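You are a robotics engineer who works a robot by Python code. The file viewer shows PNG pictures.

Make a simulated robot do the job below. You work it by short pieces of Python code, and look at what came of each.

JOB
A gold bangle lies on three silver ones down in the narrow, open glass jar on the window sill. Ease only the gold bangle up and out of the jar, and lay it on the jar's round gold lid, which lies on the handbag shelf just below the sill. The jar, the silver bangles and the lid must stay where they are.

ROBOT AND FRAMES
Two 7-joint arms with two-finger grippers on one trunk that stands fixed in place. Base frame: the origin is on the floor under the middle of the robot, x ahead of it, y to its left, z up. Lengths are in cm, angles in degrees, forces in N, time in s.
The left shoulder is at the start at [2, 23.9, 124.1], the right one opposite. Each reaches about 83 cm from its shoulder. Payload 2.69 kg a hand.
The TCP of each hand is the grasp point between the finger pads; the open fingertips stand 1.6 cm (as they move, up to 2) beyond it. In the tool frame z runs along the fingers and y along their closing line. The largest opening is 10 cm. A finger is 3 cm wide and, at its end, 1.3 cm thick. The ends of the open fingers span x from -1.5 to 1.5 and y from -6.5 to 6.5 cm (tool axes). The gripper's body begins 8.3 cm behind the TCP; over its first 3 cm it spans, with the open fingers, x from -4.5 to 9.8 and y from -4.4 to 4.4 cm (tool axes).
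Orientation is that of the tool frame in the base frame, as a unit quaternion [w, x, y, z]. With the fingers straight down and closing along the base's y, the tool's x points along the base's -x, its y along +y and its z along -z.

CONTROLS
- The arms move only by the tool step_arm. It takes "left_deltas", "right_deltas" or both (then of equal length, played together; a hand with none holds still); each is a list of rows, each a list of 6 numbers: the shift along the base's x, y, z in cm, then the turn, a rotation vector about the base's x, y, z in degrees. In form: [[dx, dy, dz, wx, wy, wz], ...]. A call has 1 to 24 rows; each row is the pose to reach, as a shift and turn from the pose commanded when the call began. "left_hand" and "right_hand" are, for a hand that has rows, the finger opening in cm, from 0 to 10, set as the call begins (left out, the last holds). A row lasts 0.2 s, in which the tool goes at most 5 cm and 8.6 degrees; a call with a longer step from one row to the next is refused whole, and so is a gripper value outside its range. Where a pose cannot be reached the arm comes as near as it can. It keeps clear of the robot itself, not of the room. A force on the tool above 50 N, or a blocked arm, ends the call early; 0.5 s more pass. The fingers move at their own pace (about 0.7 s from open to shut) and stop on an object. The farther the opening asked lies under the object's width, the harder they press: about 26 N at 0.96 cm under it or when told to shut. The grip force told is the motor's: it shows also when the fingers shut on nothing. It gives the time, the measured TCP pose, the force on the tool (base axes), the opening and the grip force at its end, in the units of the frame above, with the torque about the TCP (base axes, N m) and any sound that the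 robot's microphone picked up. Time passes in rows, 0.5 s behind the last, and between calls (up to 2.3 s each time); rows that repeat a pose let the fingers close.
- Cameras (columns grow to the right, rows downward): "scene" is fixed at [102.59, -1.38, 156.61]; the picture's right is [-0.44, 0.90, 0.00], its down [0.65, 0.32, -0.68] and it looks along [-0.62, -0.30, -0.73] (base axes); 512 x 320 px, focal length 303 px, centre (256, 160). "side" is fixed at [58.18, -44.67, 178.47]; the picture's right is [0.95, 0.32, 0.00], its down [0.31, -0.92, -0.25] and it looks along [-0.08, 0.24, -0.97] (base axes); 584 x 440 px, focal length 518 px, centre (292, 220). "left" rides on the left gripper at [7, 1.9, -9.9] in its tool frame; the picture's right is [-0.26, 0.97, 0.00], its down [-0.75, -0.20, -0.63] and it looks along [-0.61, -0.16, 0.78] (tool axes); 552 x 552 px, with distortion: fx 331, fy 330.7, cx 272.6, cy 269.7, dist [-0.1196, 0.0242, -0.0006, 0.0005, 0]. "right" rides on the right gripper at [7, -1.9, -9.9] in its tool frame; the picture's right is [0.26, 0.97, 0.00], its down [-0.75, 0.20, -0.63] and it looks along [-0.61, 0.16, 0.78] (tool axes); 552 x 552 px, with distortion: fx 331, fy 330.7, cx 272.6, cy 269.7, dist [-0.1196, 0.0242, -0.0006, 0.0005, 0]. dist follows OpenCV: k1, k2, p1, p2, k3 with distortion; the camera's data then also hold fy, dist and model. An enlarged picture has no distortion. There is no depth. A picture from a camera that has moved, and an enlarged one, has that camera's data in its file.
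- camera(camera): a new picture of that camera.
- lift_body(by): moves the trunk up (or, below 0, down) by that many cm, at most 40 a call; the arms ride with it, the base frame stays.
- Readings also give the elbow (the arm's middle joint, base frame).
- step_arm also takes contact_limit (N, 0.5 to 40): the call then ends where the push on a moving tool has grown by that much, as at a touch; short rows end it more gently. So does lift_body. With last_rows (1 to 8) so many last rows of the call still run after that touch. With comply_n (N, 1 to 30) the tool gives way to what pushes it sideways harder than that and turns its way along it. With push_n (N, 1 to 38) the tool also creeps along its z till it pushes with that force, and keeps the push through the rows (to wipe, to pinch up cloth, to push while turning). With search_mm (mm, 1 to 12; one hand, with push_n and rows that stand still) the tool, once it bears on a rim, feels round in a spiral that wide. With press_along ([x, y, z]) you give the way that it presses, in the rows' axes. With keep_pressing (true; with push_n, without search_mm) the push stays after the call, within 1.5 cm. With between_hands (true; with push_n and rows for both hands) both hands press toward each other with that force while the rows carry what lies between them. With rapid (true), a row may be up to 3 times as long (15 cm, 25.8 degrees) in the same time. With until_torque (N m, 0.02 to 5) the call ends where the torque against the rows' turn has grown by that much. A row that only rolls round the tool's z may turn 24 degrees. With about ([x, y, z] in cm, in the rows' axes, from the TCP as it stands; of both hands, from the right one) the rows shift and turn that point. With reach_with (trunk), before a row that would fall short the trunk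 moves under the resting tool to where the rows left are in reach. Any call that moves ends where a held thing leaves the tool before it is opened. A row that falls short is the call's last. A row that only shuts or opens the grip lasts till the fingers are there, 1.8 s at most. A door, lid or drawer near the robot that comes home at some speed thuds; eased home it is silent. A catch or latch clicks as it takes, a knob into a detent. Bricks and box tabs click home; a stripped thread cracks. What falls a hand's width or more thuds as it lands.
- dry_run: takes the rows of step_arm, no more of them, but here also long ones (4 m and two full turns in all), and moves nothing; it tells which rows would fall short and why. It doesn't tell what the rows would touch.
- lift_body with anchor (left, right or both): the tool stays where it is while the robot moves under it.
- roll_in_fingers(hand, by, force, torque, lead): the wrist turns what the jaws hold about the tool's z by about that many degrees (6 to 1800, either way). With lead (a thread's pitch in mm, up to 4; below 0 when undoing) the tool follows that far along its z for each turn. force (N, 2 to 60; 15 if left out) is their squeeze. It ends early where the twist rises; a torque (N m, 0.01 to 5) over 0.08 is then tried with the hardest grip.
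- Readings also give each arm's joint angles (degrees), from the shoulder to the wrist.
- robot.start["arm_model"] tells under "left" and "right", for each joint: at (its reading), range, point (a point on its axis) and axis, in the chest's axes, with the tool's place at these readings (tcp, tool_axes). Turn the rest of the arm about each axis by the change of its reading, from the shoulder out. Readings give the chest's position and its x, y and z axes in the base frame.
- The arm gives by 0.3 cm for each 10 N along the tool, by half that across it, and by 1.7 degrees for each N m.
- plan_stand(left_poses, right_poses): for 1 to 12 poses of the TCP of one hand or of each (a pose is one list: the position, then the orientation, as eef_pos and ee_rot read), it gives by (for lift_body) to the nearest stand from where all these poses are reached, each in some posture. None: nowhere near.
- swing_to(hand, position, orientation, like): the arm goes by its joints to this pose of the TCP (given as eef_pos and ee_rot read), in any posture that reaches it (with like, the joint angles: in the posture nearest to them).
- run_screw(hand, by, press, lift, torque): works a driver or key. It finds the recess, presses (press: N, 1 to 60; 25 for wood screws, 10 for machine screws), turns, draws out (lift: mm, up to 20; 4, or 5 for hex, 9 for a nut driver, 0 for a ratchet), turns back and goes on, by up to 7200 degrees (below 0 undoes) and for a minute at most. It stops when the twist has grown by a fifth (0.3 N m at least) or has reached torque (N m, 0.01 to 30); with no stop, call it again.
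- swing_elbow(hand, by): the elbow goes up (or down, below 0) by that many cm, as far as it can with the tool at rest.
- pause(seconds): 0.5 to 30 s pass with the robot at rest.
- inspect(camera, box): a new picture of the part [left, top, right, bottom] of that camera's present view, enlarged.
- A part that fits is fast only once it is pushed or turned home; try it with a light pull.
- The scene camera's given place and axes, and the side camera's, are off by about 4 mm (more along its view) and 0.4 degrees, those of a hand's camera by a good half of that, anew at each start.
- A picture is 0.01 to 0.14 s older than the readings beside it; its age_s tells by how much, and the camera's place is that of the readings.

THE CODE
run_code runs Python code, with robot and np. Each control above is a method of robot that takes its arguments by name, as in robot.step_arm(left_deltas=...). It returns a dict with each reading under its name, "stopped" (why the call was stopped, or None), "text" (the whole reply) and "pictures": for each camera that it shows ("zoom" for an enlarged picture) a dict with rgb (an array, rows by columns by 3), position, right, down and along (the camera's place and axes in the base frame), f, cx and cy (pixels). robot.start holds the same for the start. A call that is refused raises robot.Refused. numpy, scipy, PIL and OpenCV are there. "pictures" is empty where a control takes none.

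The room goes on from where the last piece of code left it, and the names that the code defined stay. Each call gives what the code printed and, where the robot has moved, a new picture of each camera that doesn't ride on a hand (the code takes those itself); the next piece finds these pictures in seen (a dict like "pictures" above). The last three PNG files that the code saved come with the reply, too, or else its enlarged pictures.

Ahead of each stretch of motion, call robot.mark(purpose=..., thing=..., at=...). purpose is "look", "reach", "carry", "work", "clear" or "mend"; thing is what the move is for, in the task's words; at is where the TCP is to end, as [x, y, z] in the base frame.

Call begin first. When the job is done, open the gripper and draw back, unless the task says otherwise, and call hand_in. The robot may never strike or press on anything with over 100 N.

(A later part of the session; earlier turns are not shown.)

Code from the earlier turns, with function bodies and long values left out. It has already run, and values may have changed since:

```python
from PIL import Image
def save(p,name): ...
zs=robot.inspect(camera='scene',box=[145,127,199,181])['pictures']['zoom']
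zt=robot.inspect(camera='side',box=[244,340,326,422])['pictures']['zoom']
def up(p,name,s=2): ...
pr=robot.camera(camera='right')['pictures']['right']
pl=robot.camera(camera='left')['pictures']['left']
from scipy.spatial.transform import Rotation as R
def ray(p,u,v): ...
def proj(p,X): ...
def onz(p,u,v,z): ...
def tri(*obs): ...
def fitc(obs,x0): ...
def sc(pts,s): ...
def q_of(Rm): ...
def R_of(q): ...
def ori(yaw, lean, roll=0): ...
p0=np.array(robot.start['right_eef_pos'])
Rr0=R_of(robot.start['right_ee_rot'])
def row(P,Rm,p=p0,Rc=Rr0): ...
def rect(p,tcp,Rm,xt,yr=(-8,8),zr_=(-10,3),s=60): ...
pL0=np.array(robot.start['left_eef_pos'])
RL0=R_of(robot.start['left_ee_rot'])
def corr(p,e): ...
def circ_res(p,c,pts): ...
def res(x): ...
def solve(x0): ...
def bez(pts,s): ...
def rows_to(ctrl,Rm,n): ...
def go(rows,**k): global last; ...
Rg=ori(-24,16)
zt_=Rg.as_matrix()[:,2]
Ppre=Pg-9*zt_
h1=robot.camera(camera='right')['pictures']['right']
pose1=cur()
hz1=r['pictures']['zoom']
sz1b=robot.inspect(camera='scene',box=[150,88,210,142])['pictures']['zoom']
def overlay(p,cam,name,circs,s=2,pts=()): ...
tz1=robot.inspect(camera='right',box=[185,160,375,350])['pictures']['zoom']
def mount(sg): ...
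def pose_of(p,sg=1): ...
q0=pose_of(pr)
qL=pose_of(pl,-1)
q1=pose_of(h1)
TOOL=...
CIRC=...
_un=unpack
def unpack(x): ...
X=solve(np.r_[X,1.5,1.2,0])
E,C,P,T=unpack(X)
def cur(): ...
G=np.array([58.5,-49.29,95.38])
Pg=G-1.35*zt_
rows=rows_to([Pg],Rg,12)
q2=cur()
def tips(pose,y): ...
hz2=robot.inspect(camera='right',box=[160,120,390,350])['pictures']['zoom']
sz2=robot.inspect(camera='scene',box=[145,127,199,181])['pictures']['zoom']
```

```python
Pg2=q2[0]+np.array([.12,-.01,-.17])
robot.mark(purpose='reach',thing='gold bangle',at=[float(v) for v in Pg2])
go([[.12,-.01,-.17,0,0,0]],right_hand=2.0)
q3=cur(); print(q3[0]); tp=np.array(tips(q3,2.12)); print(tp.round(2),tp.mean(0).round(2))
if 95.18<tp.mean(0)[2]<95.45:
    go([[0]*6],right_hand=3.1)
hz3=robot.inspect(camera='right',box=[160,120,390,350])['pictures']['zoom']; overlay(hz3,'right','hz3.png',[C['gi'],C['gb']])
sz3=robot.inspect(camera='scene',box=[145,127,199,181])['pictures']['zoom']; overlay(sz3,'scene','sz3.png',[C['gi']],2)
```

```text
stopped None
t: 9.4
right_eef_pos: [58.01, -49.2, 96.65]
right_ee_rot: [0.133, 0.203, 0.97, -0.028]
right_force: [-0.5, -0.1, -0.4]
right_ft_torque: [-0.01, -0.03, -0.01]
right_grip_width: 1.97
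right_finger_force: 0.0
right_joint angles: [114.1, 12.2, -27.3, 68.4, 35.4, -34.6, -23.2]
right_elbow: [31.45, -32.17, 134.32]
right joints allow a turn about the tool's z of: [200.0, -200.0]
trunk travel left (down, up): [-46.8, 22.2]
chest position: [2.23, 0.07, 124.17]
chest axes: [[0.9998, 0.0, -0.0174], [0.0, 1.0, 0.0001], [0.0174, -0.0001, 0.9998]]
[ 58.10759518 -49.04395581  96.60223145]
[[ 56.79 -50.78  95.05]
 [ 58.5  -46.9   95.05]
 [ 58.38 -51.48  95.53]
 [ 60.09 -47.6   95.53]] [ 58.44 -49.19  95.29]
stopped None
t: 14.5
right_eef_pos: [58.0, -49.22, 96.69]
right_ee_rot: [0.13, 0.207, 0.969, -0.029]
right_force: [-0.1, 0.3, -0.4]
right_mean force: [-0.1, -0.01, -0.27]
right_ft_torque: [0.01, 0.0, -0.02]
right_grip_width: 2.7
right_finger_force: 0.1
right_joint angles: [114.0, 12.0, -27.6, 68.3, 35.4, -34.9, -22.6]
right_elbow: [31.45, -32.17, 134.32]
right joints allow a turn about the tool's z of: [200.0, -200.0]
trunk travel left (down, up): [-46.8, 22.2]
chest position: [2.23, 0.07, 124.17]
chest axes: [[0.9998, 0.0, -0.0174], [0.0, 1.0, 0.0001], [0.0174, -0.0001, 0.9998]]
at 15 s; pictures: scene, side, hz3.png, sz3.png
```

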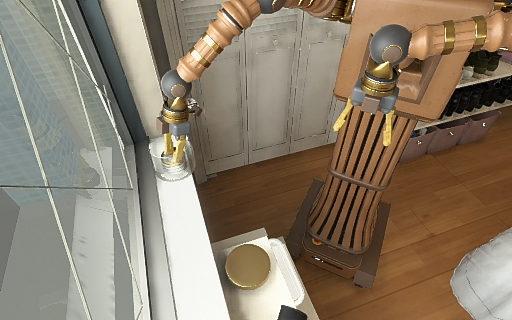

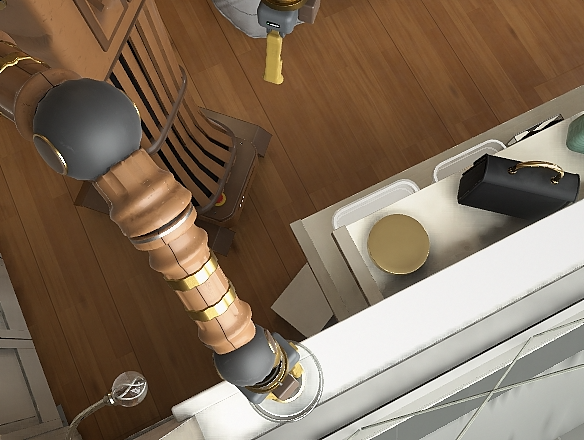

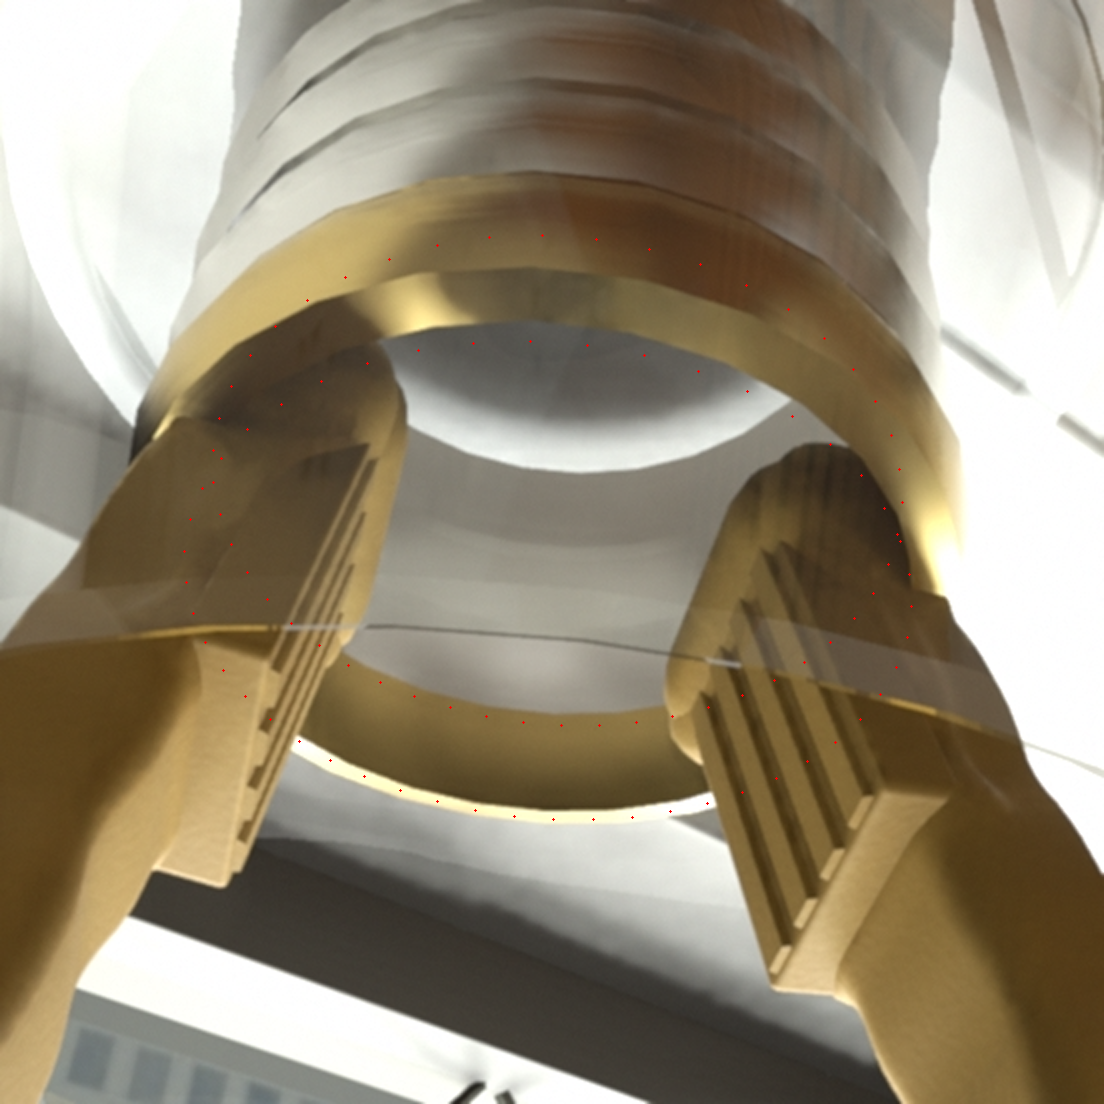

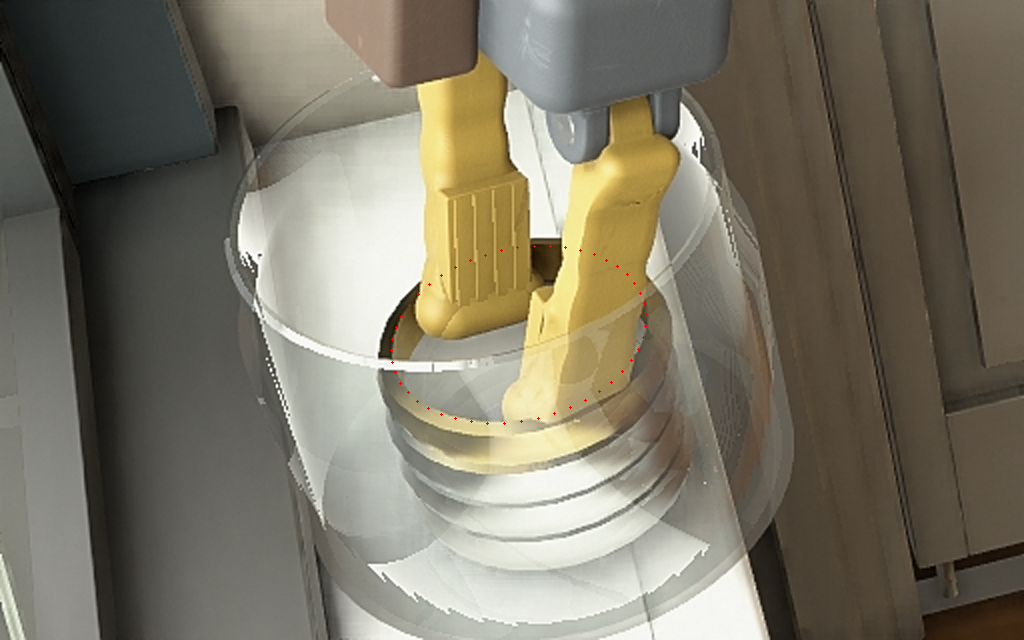

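```python
def rel(dv,n,rv=(0,0,0)):
    return [list(map(float,np.r_[dv,rv]*(.5-.5*np.cos(np.pi*i/n)))) for i in range(1,n+1)]
robot.mark(purpose='carry',thing='gold bangle',at=[58.15,-49.15,99.15])
go(rel([.05,0,2.5],6))
hz4=robot.inspect(camera='right',box=[160,120,390,350])['pictures']['zoom']; up(hz4,'hz4.png')
sz4=robot.inspect(camera='scene',box=[145,127,199,181])['pictures']['zoom']; up(sz4,'sz4.png')
```

```text
stopped None
t: 16.3
right_eef_pos: [58.12, -49.16, 99.12]
right_ee_rot: [0.13, 0.207, 0.969, -0.029]
right_force: [0.0, -0.6, 0.3]
right_ft_torque: [-0.02, -0.03, 0.0]
right_grip_width: 2.7
right_finger_force: 0.0
right_joint angles: [116.4, 10.6, -30.2, 69.0, 36.8, -37.6, -23.2]
right_elbow: [31.48, -31.12, 136.09]
right joints allow a turn about the tool's z of: [200.0, -200.0]
trunk travel left (down, up): [-46.8, 22.2]
chest position: [2.23, 0.07, 124.15]
chest axes: [[0.9998, 0.0, -0.0174], [0.0, 1.0, 0.0001], [0.0174, -0.0001, 0.9998]]
at 16 s; pictures: scene, side, hz4.png, sz4.png
```

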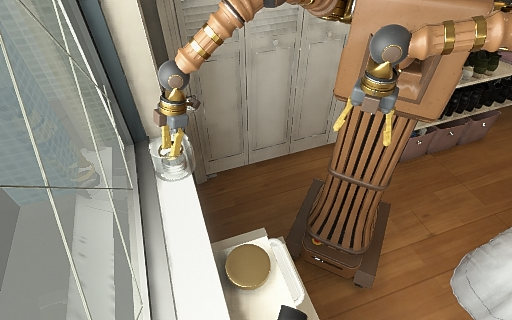

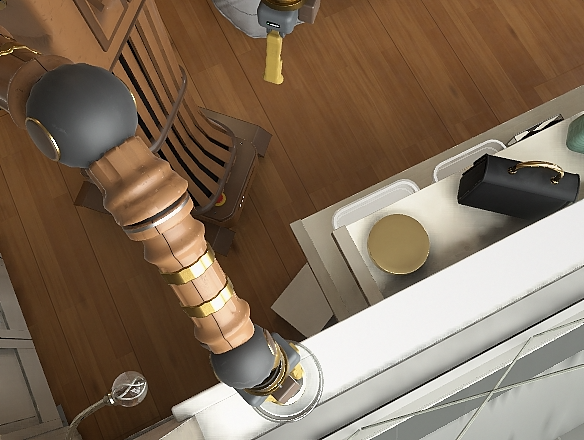

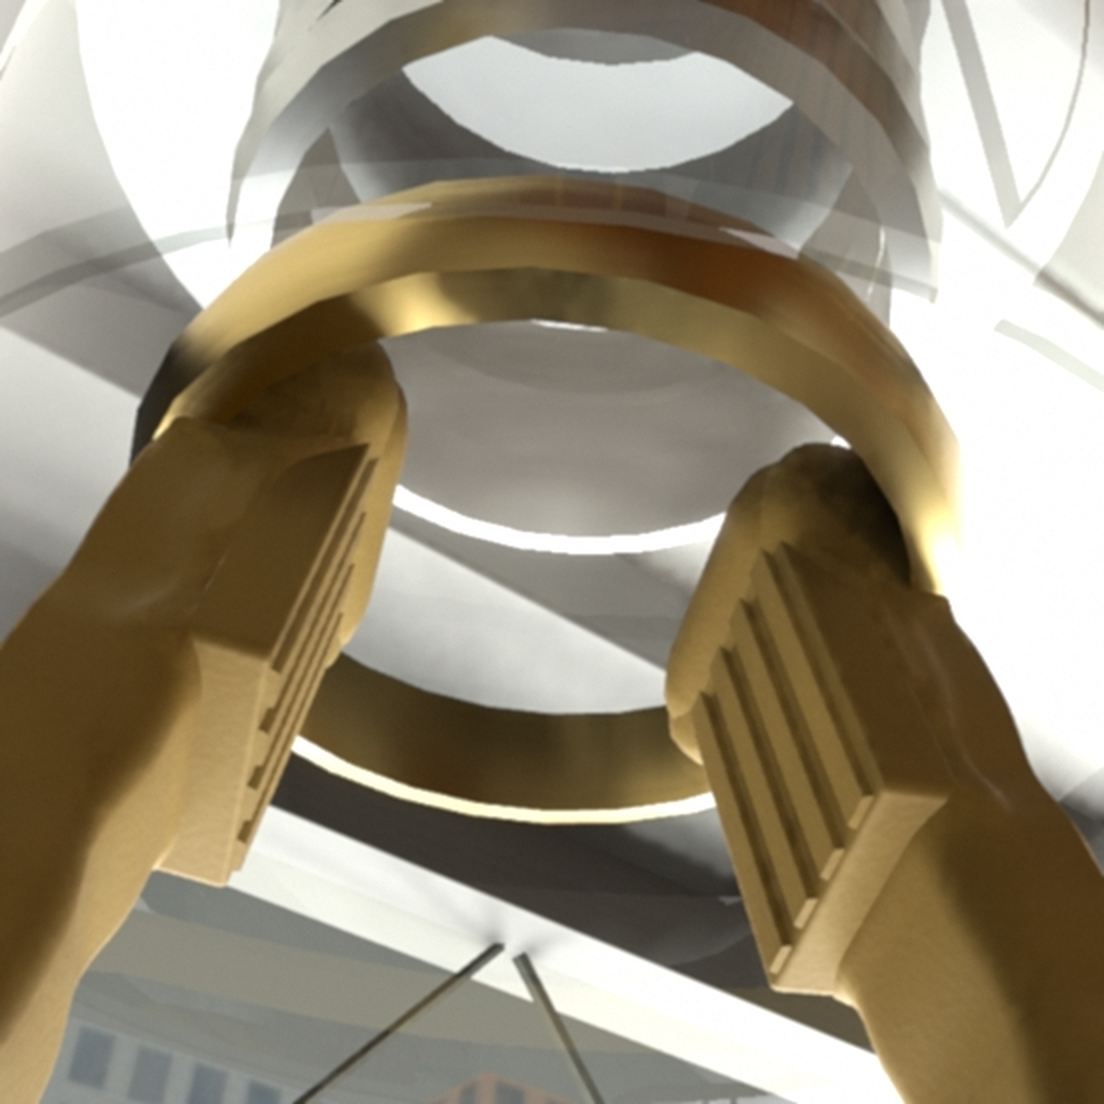

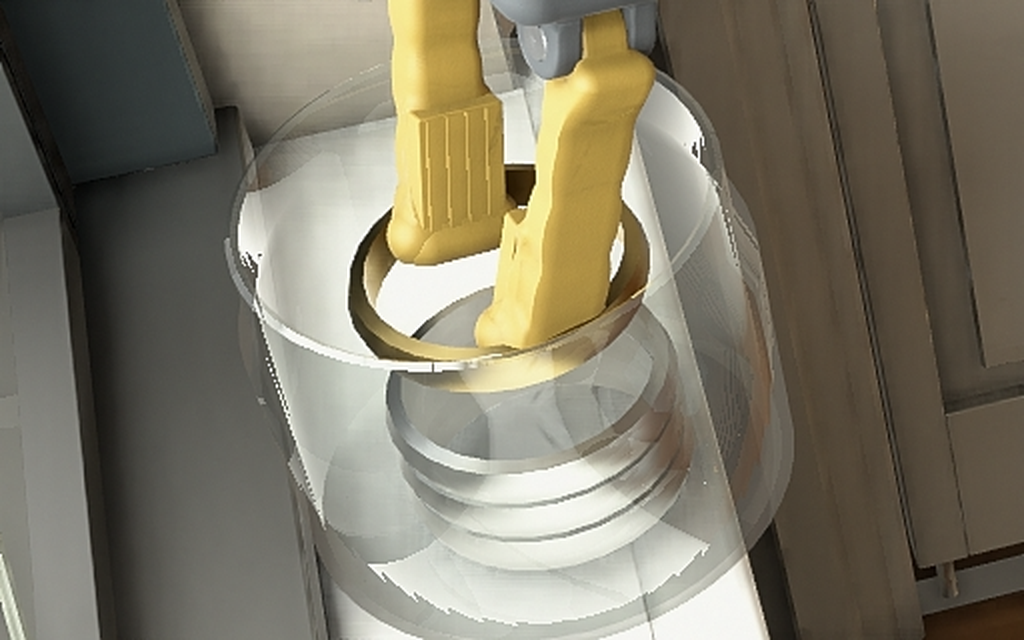

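```python
Rl=ori(4,21); p,_=cur()
Pab=np.array([69.6,-19.12,105.5])
rows=rows_to([p+[0,0,10],p+[0,0,10],[66,-28,108],Pab],Rl,20)
print(np.round(rows[:9],2))
dr=robot.dry_run(right_deltas=rows+[row([70.6,-19.05,102.3],Rl,*cur())])['text']; print(dr)
ok=all(np.hypot(r[0],r[1])<.8 for r in rows if r[2]<5 and np.hypot(r[0],r[1])<12)
if ok and 'every row' in dr:
    robot.mark(purpose='carry',thing='gold bangle',at=[float(v) for v in Pab])
    go(rows)
    h5=robot.camera(camera='right')['pictures']['right']; overlay(h5,'right','h5.png',[C['lid']])
```

```text
[[ 0.000e+00  0.000e+00  2.400e-01 -1.000e-02 -3.000e-02  1.700e-01]
 [ 0.000e+00  0.000e+00  9.500e-01 -2.000e-02 -1.400e-01  6.900e-01]
 [ 1.000e-02  2.000e-02  2.110e+00 -5.000e-02 -3.000e-01  1.530e+00]
 [ 4.000e-02  1.000e-01  3.700e+00 -9.000e-02 -5.300e-01  2.690e+00]
 [ 1.800e-01  5.000e-01  5.630e+00 -1.300e-01 -8.200e-01  4.120e+00]
 [ 6.600e-01  1.790e+00  7.440e+00 -1.900e-01 -1.150e+00  5.800e+00]
 [ 1.490e+00  4.020e+00  8.430e+00 -2.500e-01 -1.530e+00  7.680e+00]
 [ 2.460e+00  6.630e+00  8.830e+00 -3.100e-01 -1.930e+00  9.720e+00]
 [ 3.490e+00  9.400e+00  8.920e+00 -3.800e-01 -2.360e+00  1.186e+01]]
every row is in reach
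stopped None
t: 20.7
right_eef_pos: [69.49, -18.78, 105.74]
right_ee_rot: [0.181, -0.036, 0.983, 0.008]
right_force: [0.2, 0.4, -0.3]
right_ft_torque: [0.01, 0.01, 0.01]
right_grip_width: 2.7
right_finger_force: 0.1
right_joint angles: [115.1, -14.1, -20.6, 52.3, 33.1, -45.8, -15.3]
right_elbow: [31.71, -17.06, 134.79]
right joints allow a turn about the tool's z of: [90.0, -180.0]
trunk travel left (down, up): [-46.8, 22.2]
chest position: [2.25, 0.07, 124.16]
chest axes: [[0.9998, 0.0, -0.0176], [0.0, 1.0, 0.0001], [0.0176, -0.0001, 0.9998]]
at 21 s; pictures: scene, side, h5.png
```

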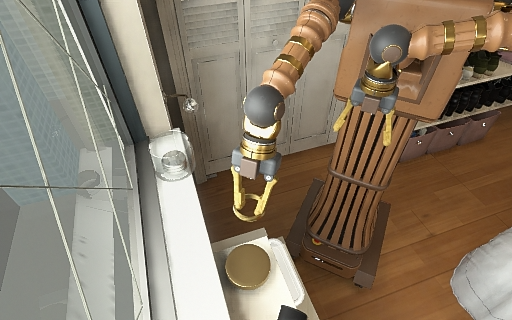

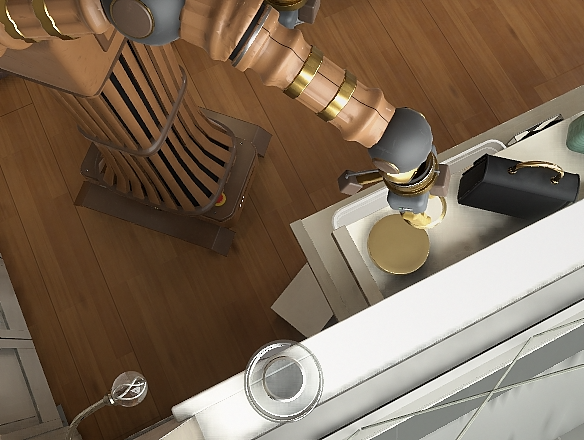

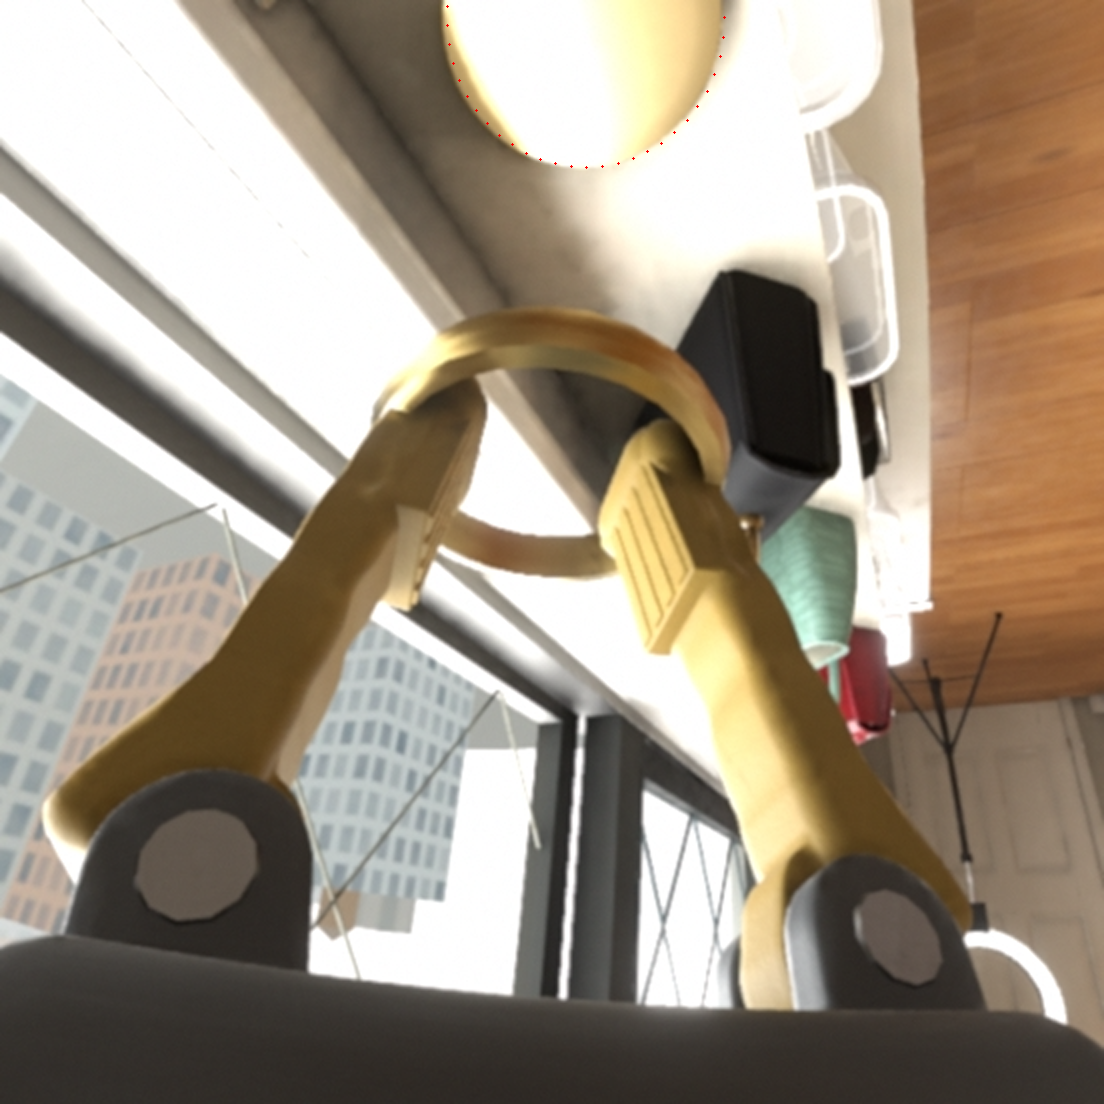

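```python
robot.mark(purpose='carry',thing='gold bangle',at=[69.5,-18.9,85.7])
last=robot.lift_body(by=-20); print(last['stopped'],last['text'])
q6=cur(); print(q6[0])
hz6=robot.inspect(camera='right',box=[115,20,445,350])['pictures']['zoom']; overlay(hz6,'right','hz6.png',[C['lid']])
sz6=robot.inspect(camera='scene',box=[205,215,295,305])['pictures']['zoom']; overlay(sz6,'scene','sz6.png',[C['lid']])
for x,lean in ((70.6,21),(70.6,20),(70.6,19),(71,21),(71,20),(70.6,18)):
    print(x,lean,robot.dry_run(right_deltas=[row([x,-19.07,82.2],ori(4,lean),*q6)])['text'][:110])
```

```text
None t: 23.9
left_eef_pos: [43.04, -2.82, 90.74]
left_ee_rot: [-0.001, 0.0, 1.0, 0.001]
left_force: [0.3, 0.4, 0.5]
left_ft_torque: [0.03, 0.03, 0.01]
left_grip_width: 10.0
left_finger_force: 0.0
left_joint angles: [116.7, 6.6, 71.1, 90.2, 116.5, 75.9, -104.1]
left_elbow: [31.51, 24.9, 118.12]
right_eef_pos: [69.38, -18.91, 85.63]
right_ee_rot: [0.184, -0.035, 0.982, 0.007]
right_force: [-0.6, -0.4, -0.1]
right_ft_torque: [0.0, 0.01, -0.01]
right_grip_width: 2.7
right_finger_force: 0.0
right_joint angles: [114.5, -14.8, -22.6, 51.3, 35.2, -46.5, -15.8]
right_elbow: [31.68, -16.82, 114.73]
trunk travel left (down, up): [-26.8, 42.2]
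chest position: [1.92, -0.06, 104.05]
chest axes: [[0.9998, 0.0, -0.0173], [0.0, 1.0, 0.0], [0.0173, 0.0, 0.9998]]
[ 69.50367497 -18.83525607  85.62441621]
70.6 21 every row is in reach
70.6 20 every row is in reach
70.6 19 every row is in reach
71 21 every row is in reach
71 20 every row is in reach
70.6 18 every row is in reach
at 24 s; pictures: scene, side, hz6.png, sz6.png
```

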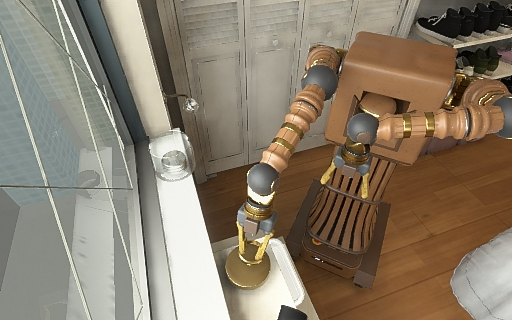

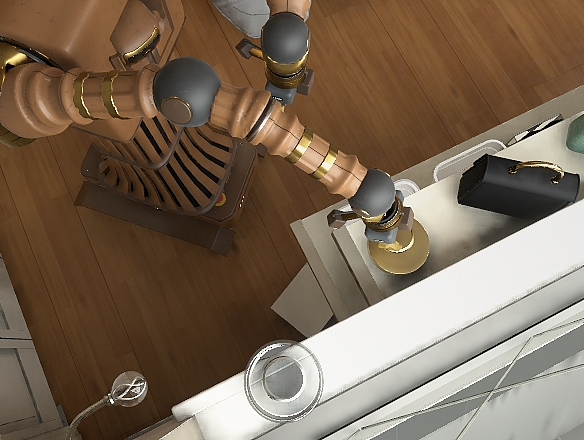

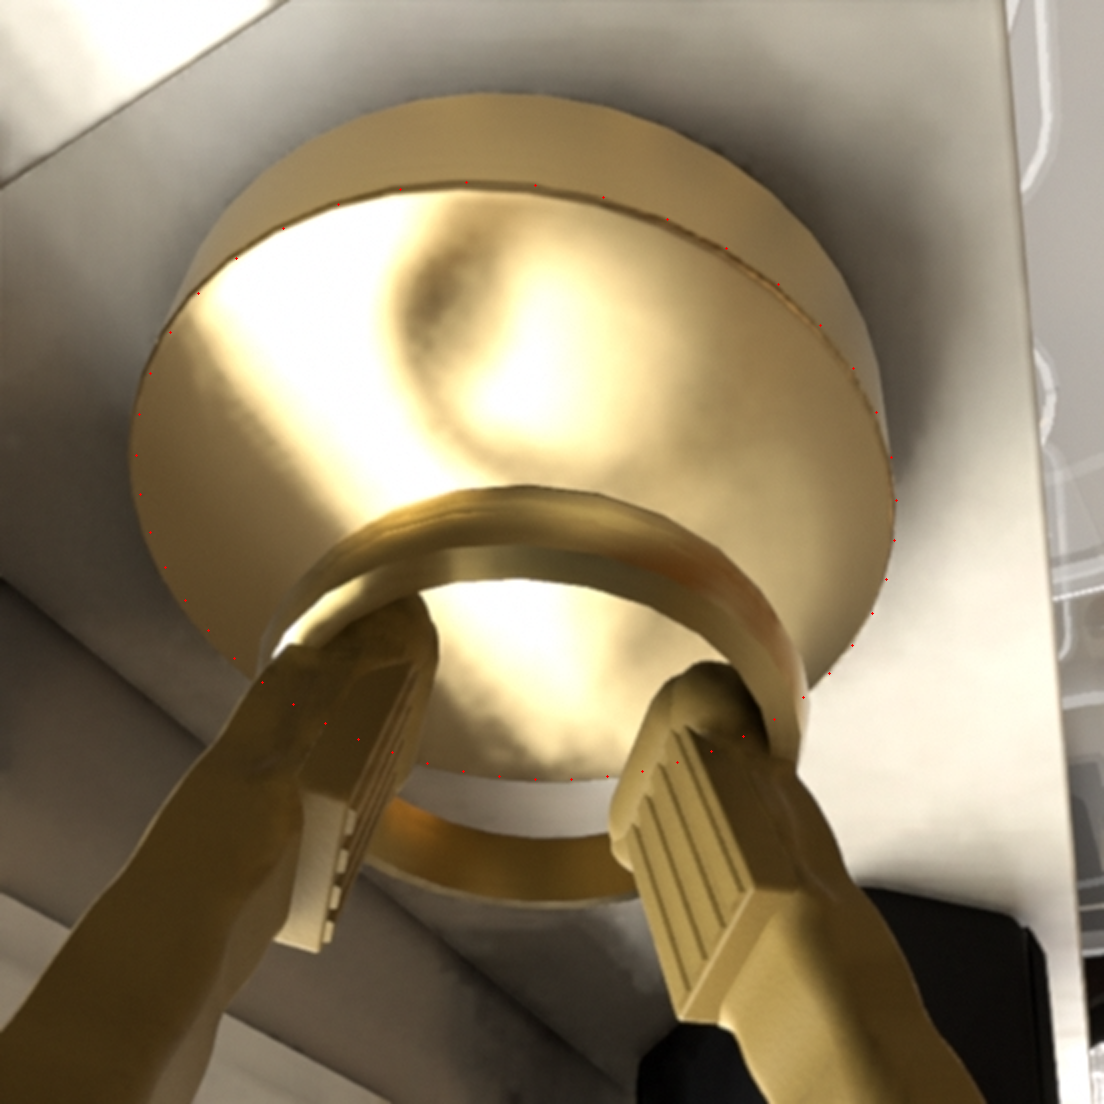

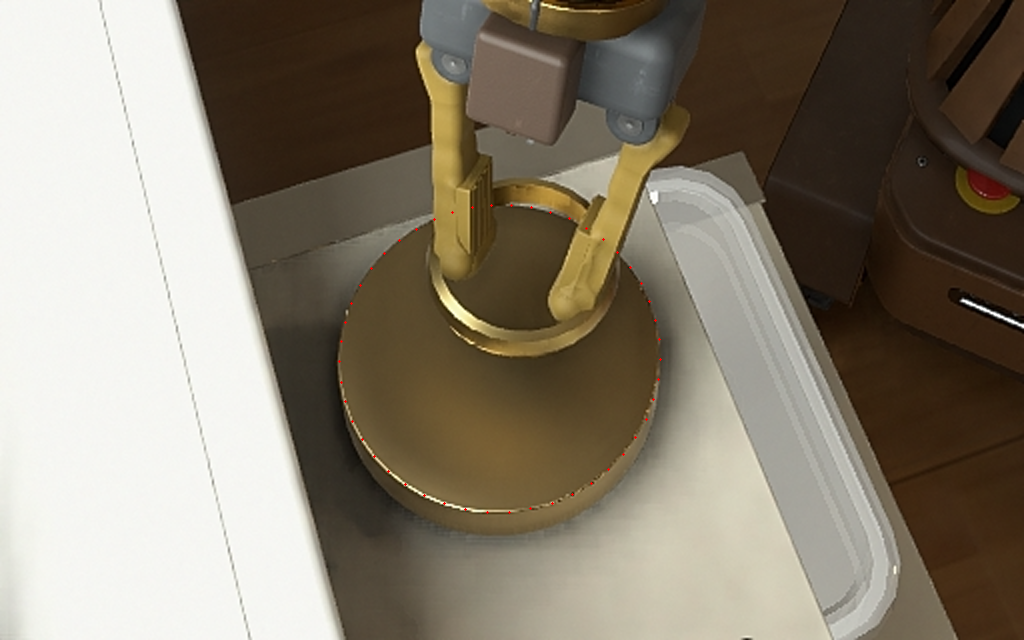

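```python
Pl=np.array([70.7,-19.1,82.25]); Rl2=ori(4,18)
rows=rows_to([Pl+[0,0,2],Pl],Rl2,10)
dr=robot.dry_run(right_deltas=rows)['text']; print(dr)
if 'every row' in dr:
    robot.mark(purpose='carry',thing='gold bangle',at=[float(v) for v in Pl])
    go(rows,contact_limit=2)
    print(cur()[0])
    hz7=robot.inspect(camera='right',box=[115,50,445,380])['pictures']['zoom']; overlay(hz7,'right','hz7.png',[C['lid']])
    sz7=robot.inspect(camera='scene',box=[205,215,295,305])['pictures']['zoom']; overlay(sz7,'scene','sz7.png',[C['lid']])
    l7=robot.camera(camera='left')['pictures']['left']; u,v=proj(l7,np.array([71.5,-19,81]))[0]; print(u,v)
    lz7=robot.inspect(camera='left',box=[int(u-65),int(v-65),int(u+65),int(v+65)])['pictures']['zoom']; up(lz7,'lz7.png')
```

```text
every row is in reach
stopped stopped in row 10 (right hand): the force on the tool changed by as much as was asked; the commanded pose now lies on the row's line, as far along as the tool got
t: 26.5
right_eef_pos: [70.75, -19.02, 82.52]
right_ee_rot: [0.153, -0.036, 0.988, 0.005]
right_force: [-0.3, -1.1, -0.3]
right_ft_torque: [0.0, -0.02, -0.01]
right_grip_width: 2.7
right_finger_force: 0.0
right_joint angles: [104.5, -11.8, -25.4, 35.4, 32.2, -54.5, -10.3]
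right_elbow: [33.45, -18.35, 109.57]
right joints allow a turn about the tool's z of: [170.0, -170.0]
trunk travel left (down, up): [-26.7, 42.3]
chest position: [1.92, -0.06, 104.06]
chest axes: [[0.9998, 0.0, -0.0173], [0.0, 1.0, 0.0], [0.0173, 0.0, 0.9998]]
stopped in row 10 (right hand): the force on the tool changed by as much as was asked; the commanded pose now lies on the row's line, as far along as the tool got
[ 70.72261248 -18.98141434  82.38808991]
204.61705248062967 416.992228966306
at 27 s; pictures: scene, side, hz7.png, sz7.png, lz7.png
```

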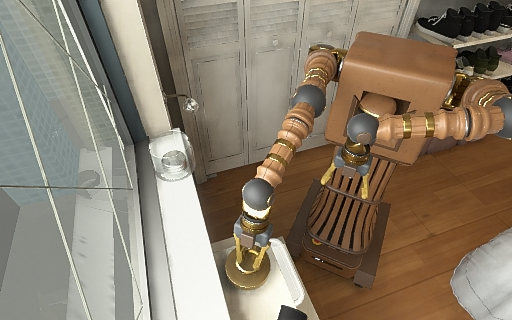

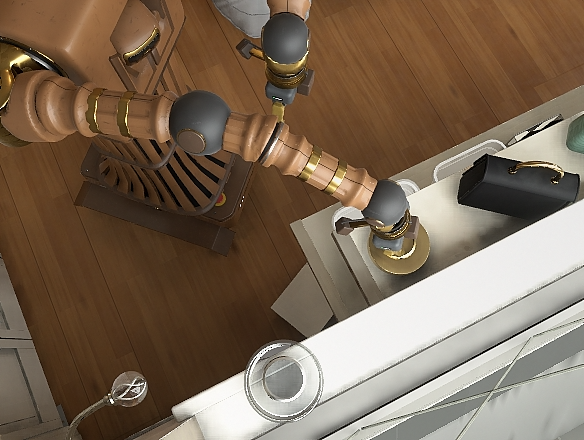

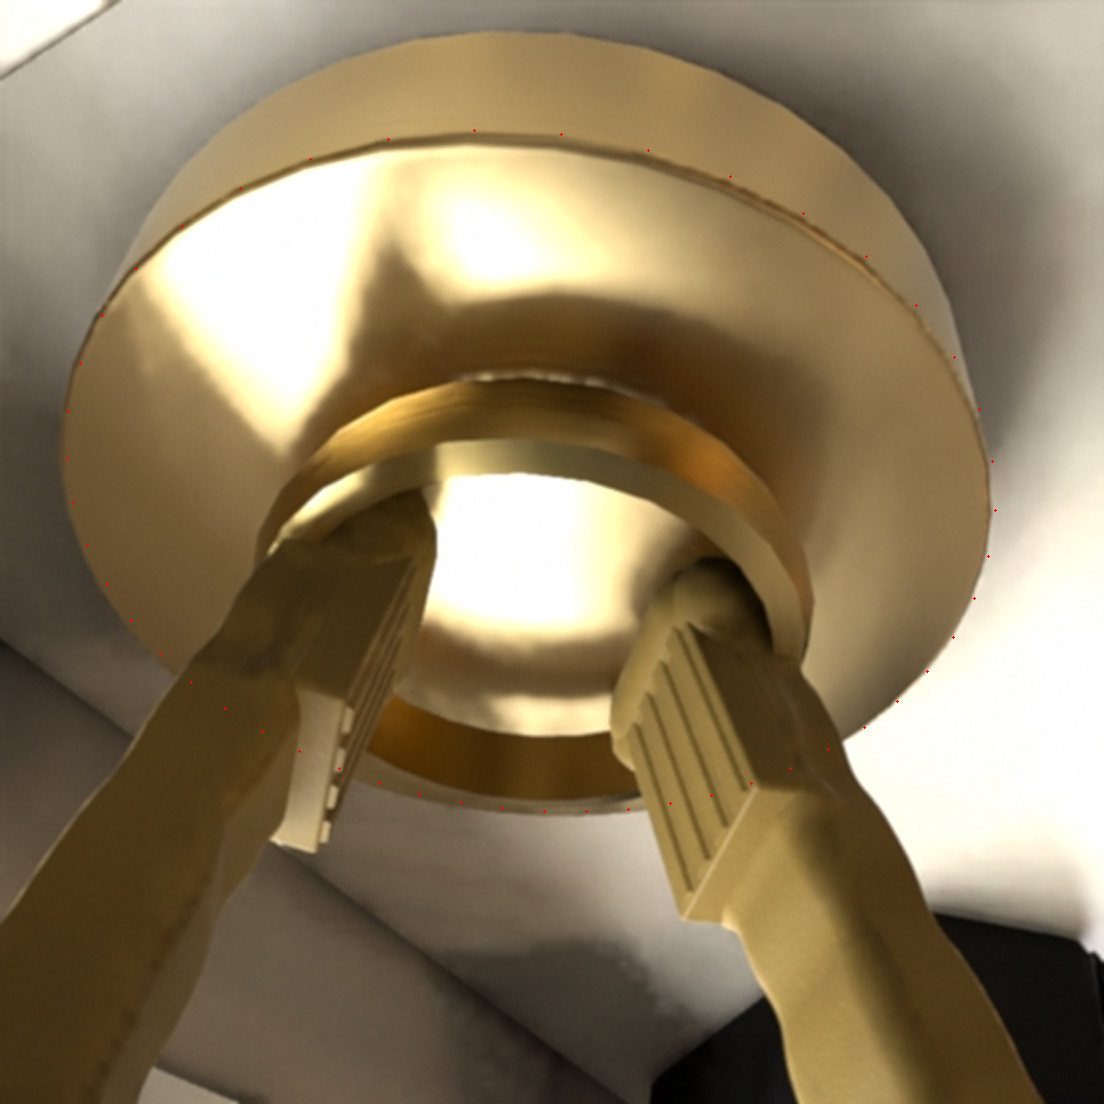

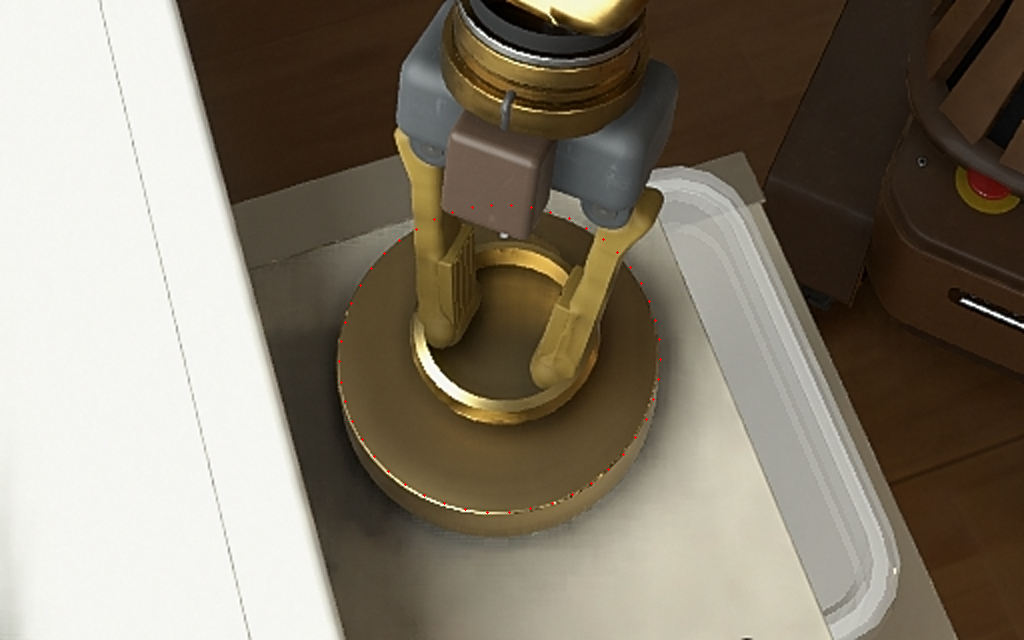

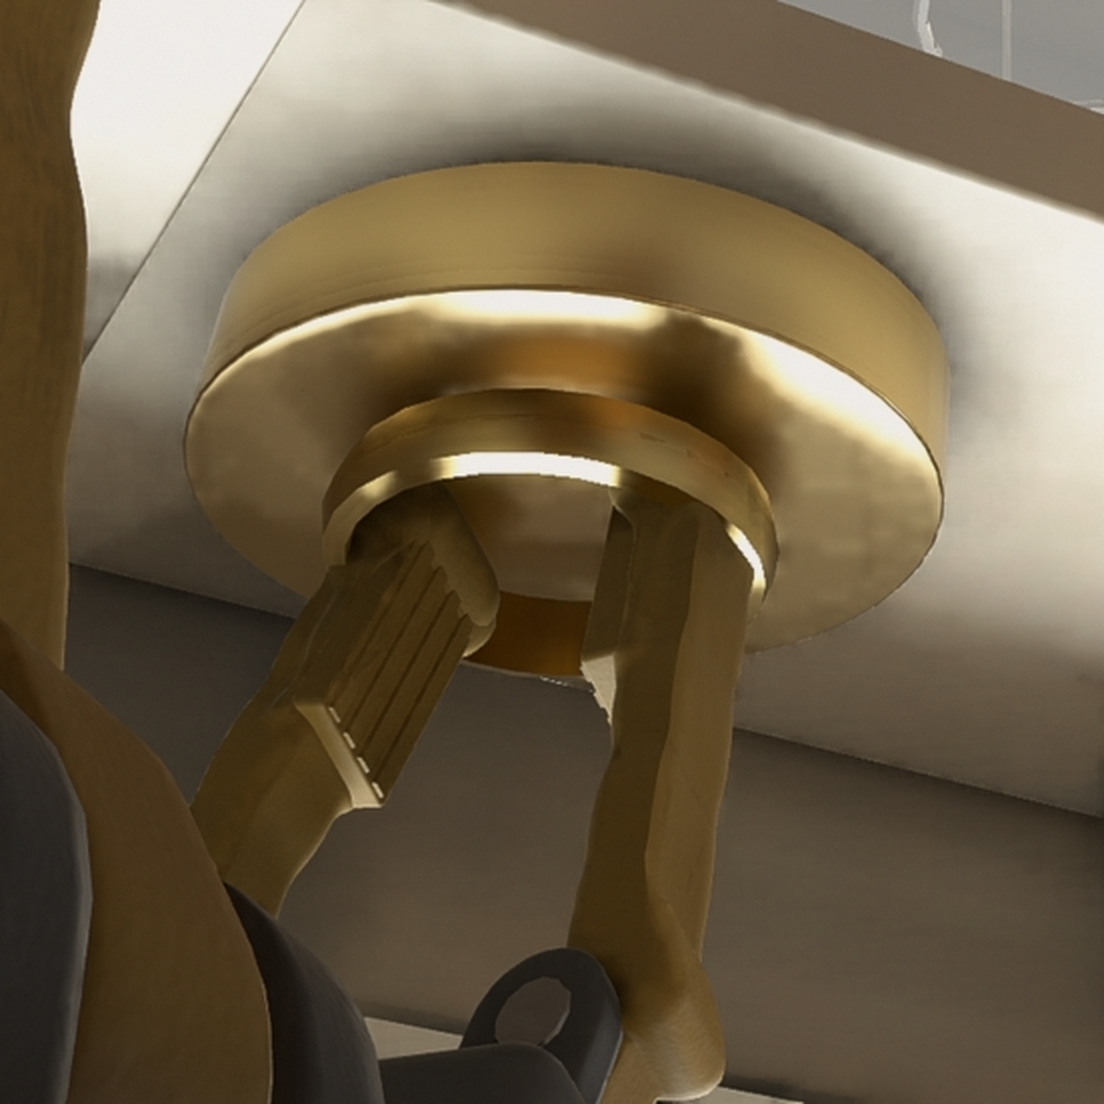

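```python
robot.mark(purpose='clear',thing='gold bangle',at=[70.1,-19.05,86.4])
go([[0]*6]*3+rel([-.6,-.04,4],4),right_hand=1.5)
if last['stopped'] is None and last['right_grip_width']<1.8:
    robot.mark(purpose='clear',thing='gold bangle',at=[61.1,-20.0,99.4])
    go(rel([-9,-1,13],8),right_hand=8)
sz8=robot.inspect(camera='scene',box=[205,225,295,305])['pictures']['zoom']
tz8=robot.inspect(camera='side',box=[340,190,450,300])['pictures']['zoom']
sj=robot.inspect(camera='scene',box=[145,127,199,181])['pictures']['zoom']
tj=robot.inspect(camera='side',box=[244,340,326,422])['pictures']['zoom']
lz8=robot.inspect(camera='left',box=[139,351,269,481])['pictures']['zoom']
Image.fromarray(np.hstack([tz8['rgb'],lz8['rgb'][:440]]).astype('uint8')).save('lid_end.png')
Image.fromarray(np.hstack([zs['rgb'],sj['rgb']]).astype('uint8')).save('jar_s.png')
Image.fromarray(np.hstack([zt['rgb'],tj['rgb']]).astype('uint8')).save('jar_t.png')
```

```text
stopped None
t: 28.8
right_eef_pos: [70.1, -19.15, 86.59]
right_ee_rot: [0.154, -0.037, 0.987, 0.004]
right_force: [-0.8, -0.2, 0.3]
right_ft_torque: [-0.02, 0.0, 0.01]
right_grip_width: 1.51
right_finger_force: 0.1
right_joint angles: [110.4, -12.5, -24.6, 40.0, 31.9, -56.2, -11.4]
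right_elbow: [32.88, -18.38, 112.64]
right joints allow a turn about the tool's z of: [180.0, -170.0]
trunk travel left (down, up): [-26.7, 42.3]
chest position: [1.92, -0.05, 104.06]
chest axes: [[0.9998, 0.0, -0.0173], [0.0, 1.0, 0.0], [0.0173, 0.0, 0.9998]]
stopped None
t: 31.1
right_eef_pos: [61.09, -19.92, 99.54]
right_ee_rot: [0.16, -0.037, 0.986, 0.006]
right_force: [0.1, -0.4, -0.8]
right_ft_torque: [-0.05, 0.03, -0.02]
right_grip_width: 7.98
right_finger_force: 0.0
right_joint angles: [141.8, -13.4, -12.8, 73.9, 24.7, -52.1, -15.4]
right_elbow: [23.65, -16.75, 127.08]
right joints allow a turn about the tool's z of: [30.0, -200.0]
trunk travel left (down, up): [-26.7, 42.3]
chest position: [1.92, -0.06, 104.1]
chest axes: [[0.9998, 0.0, -0.0174], [0.0, 1.0, 0.0], [0.0174, 0.0, 0.9998]]
at 31 s; pictures: scene, side, lid_end.png, jar_s.png, jar_t.png
```

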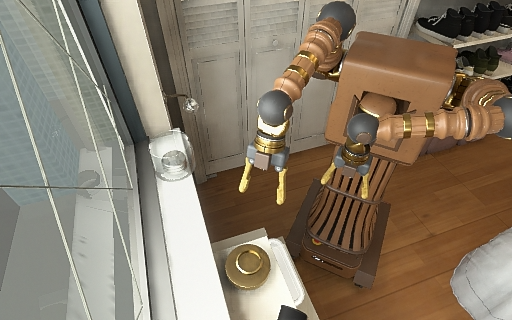

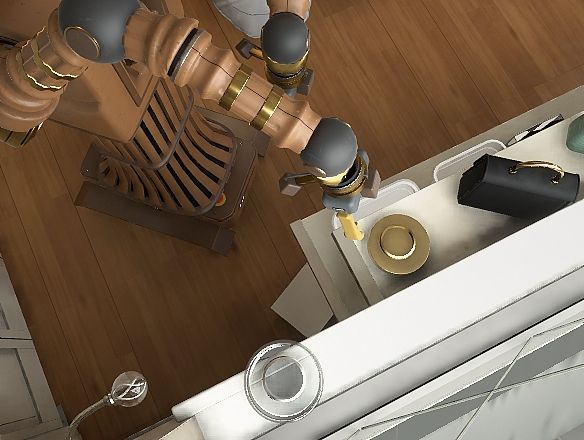

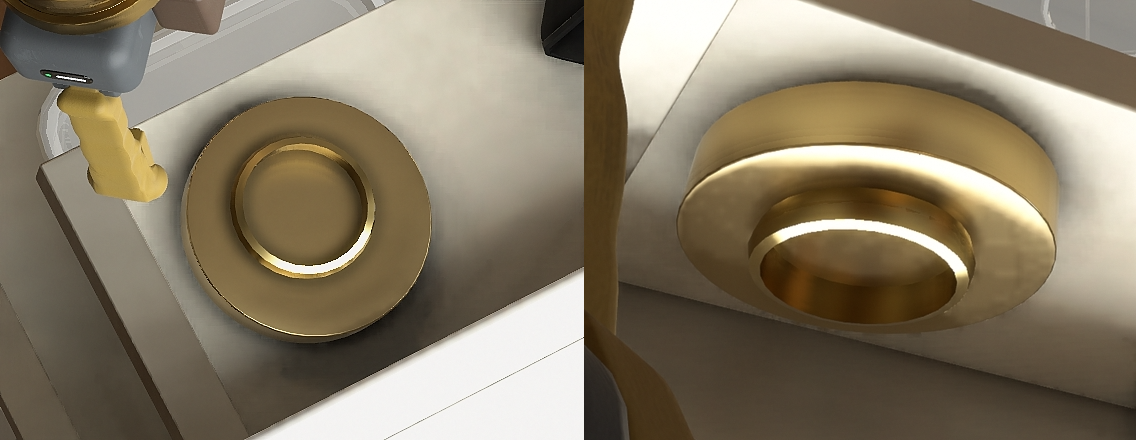

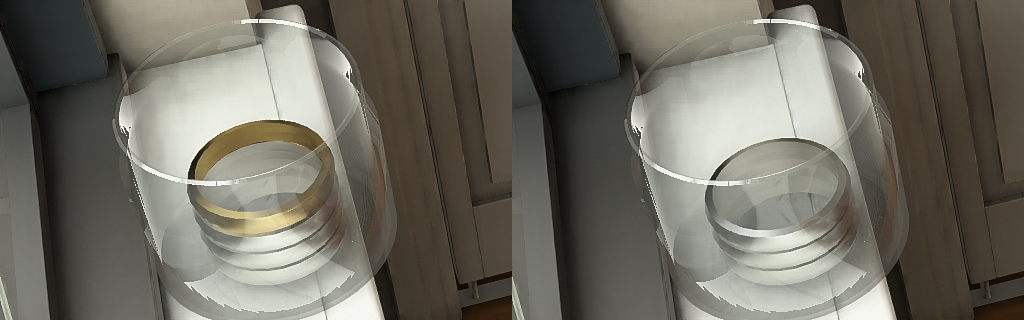

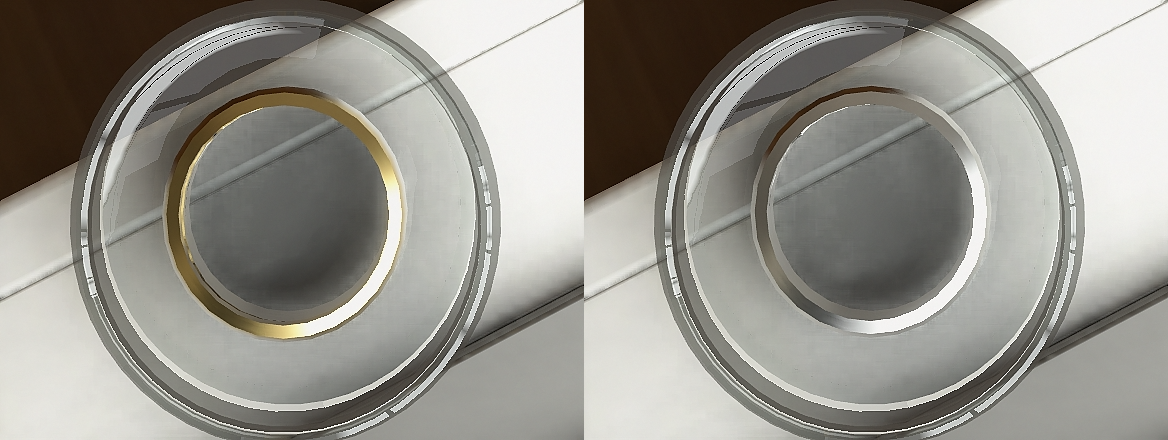

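Request:
hand_in()

```text
Handed in.
```

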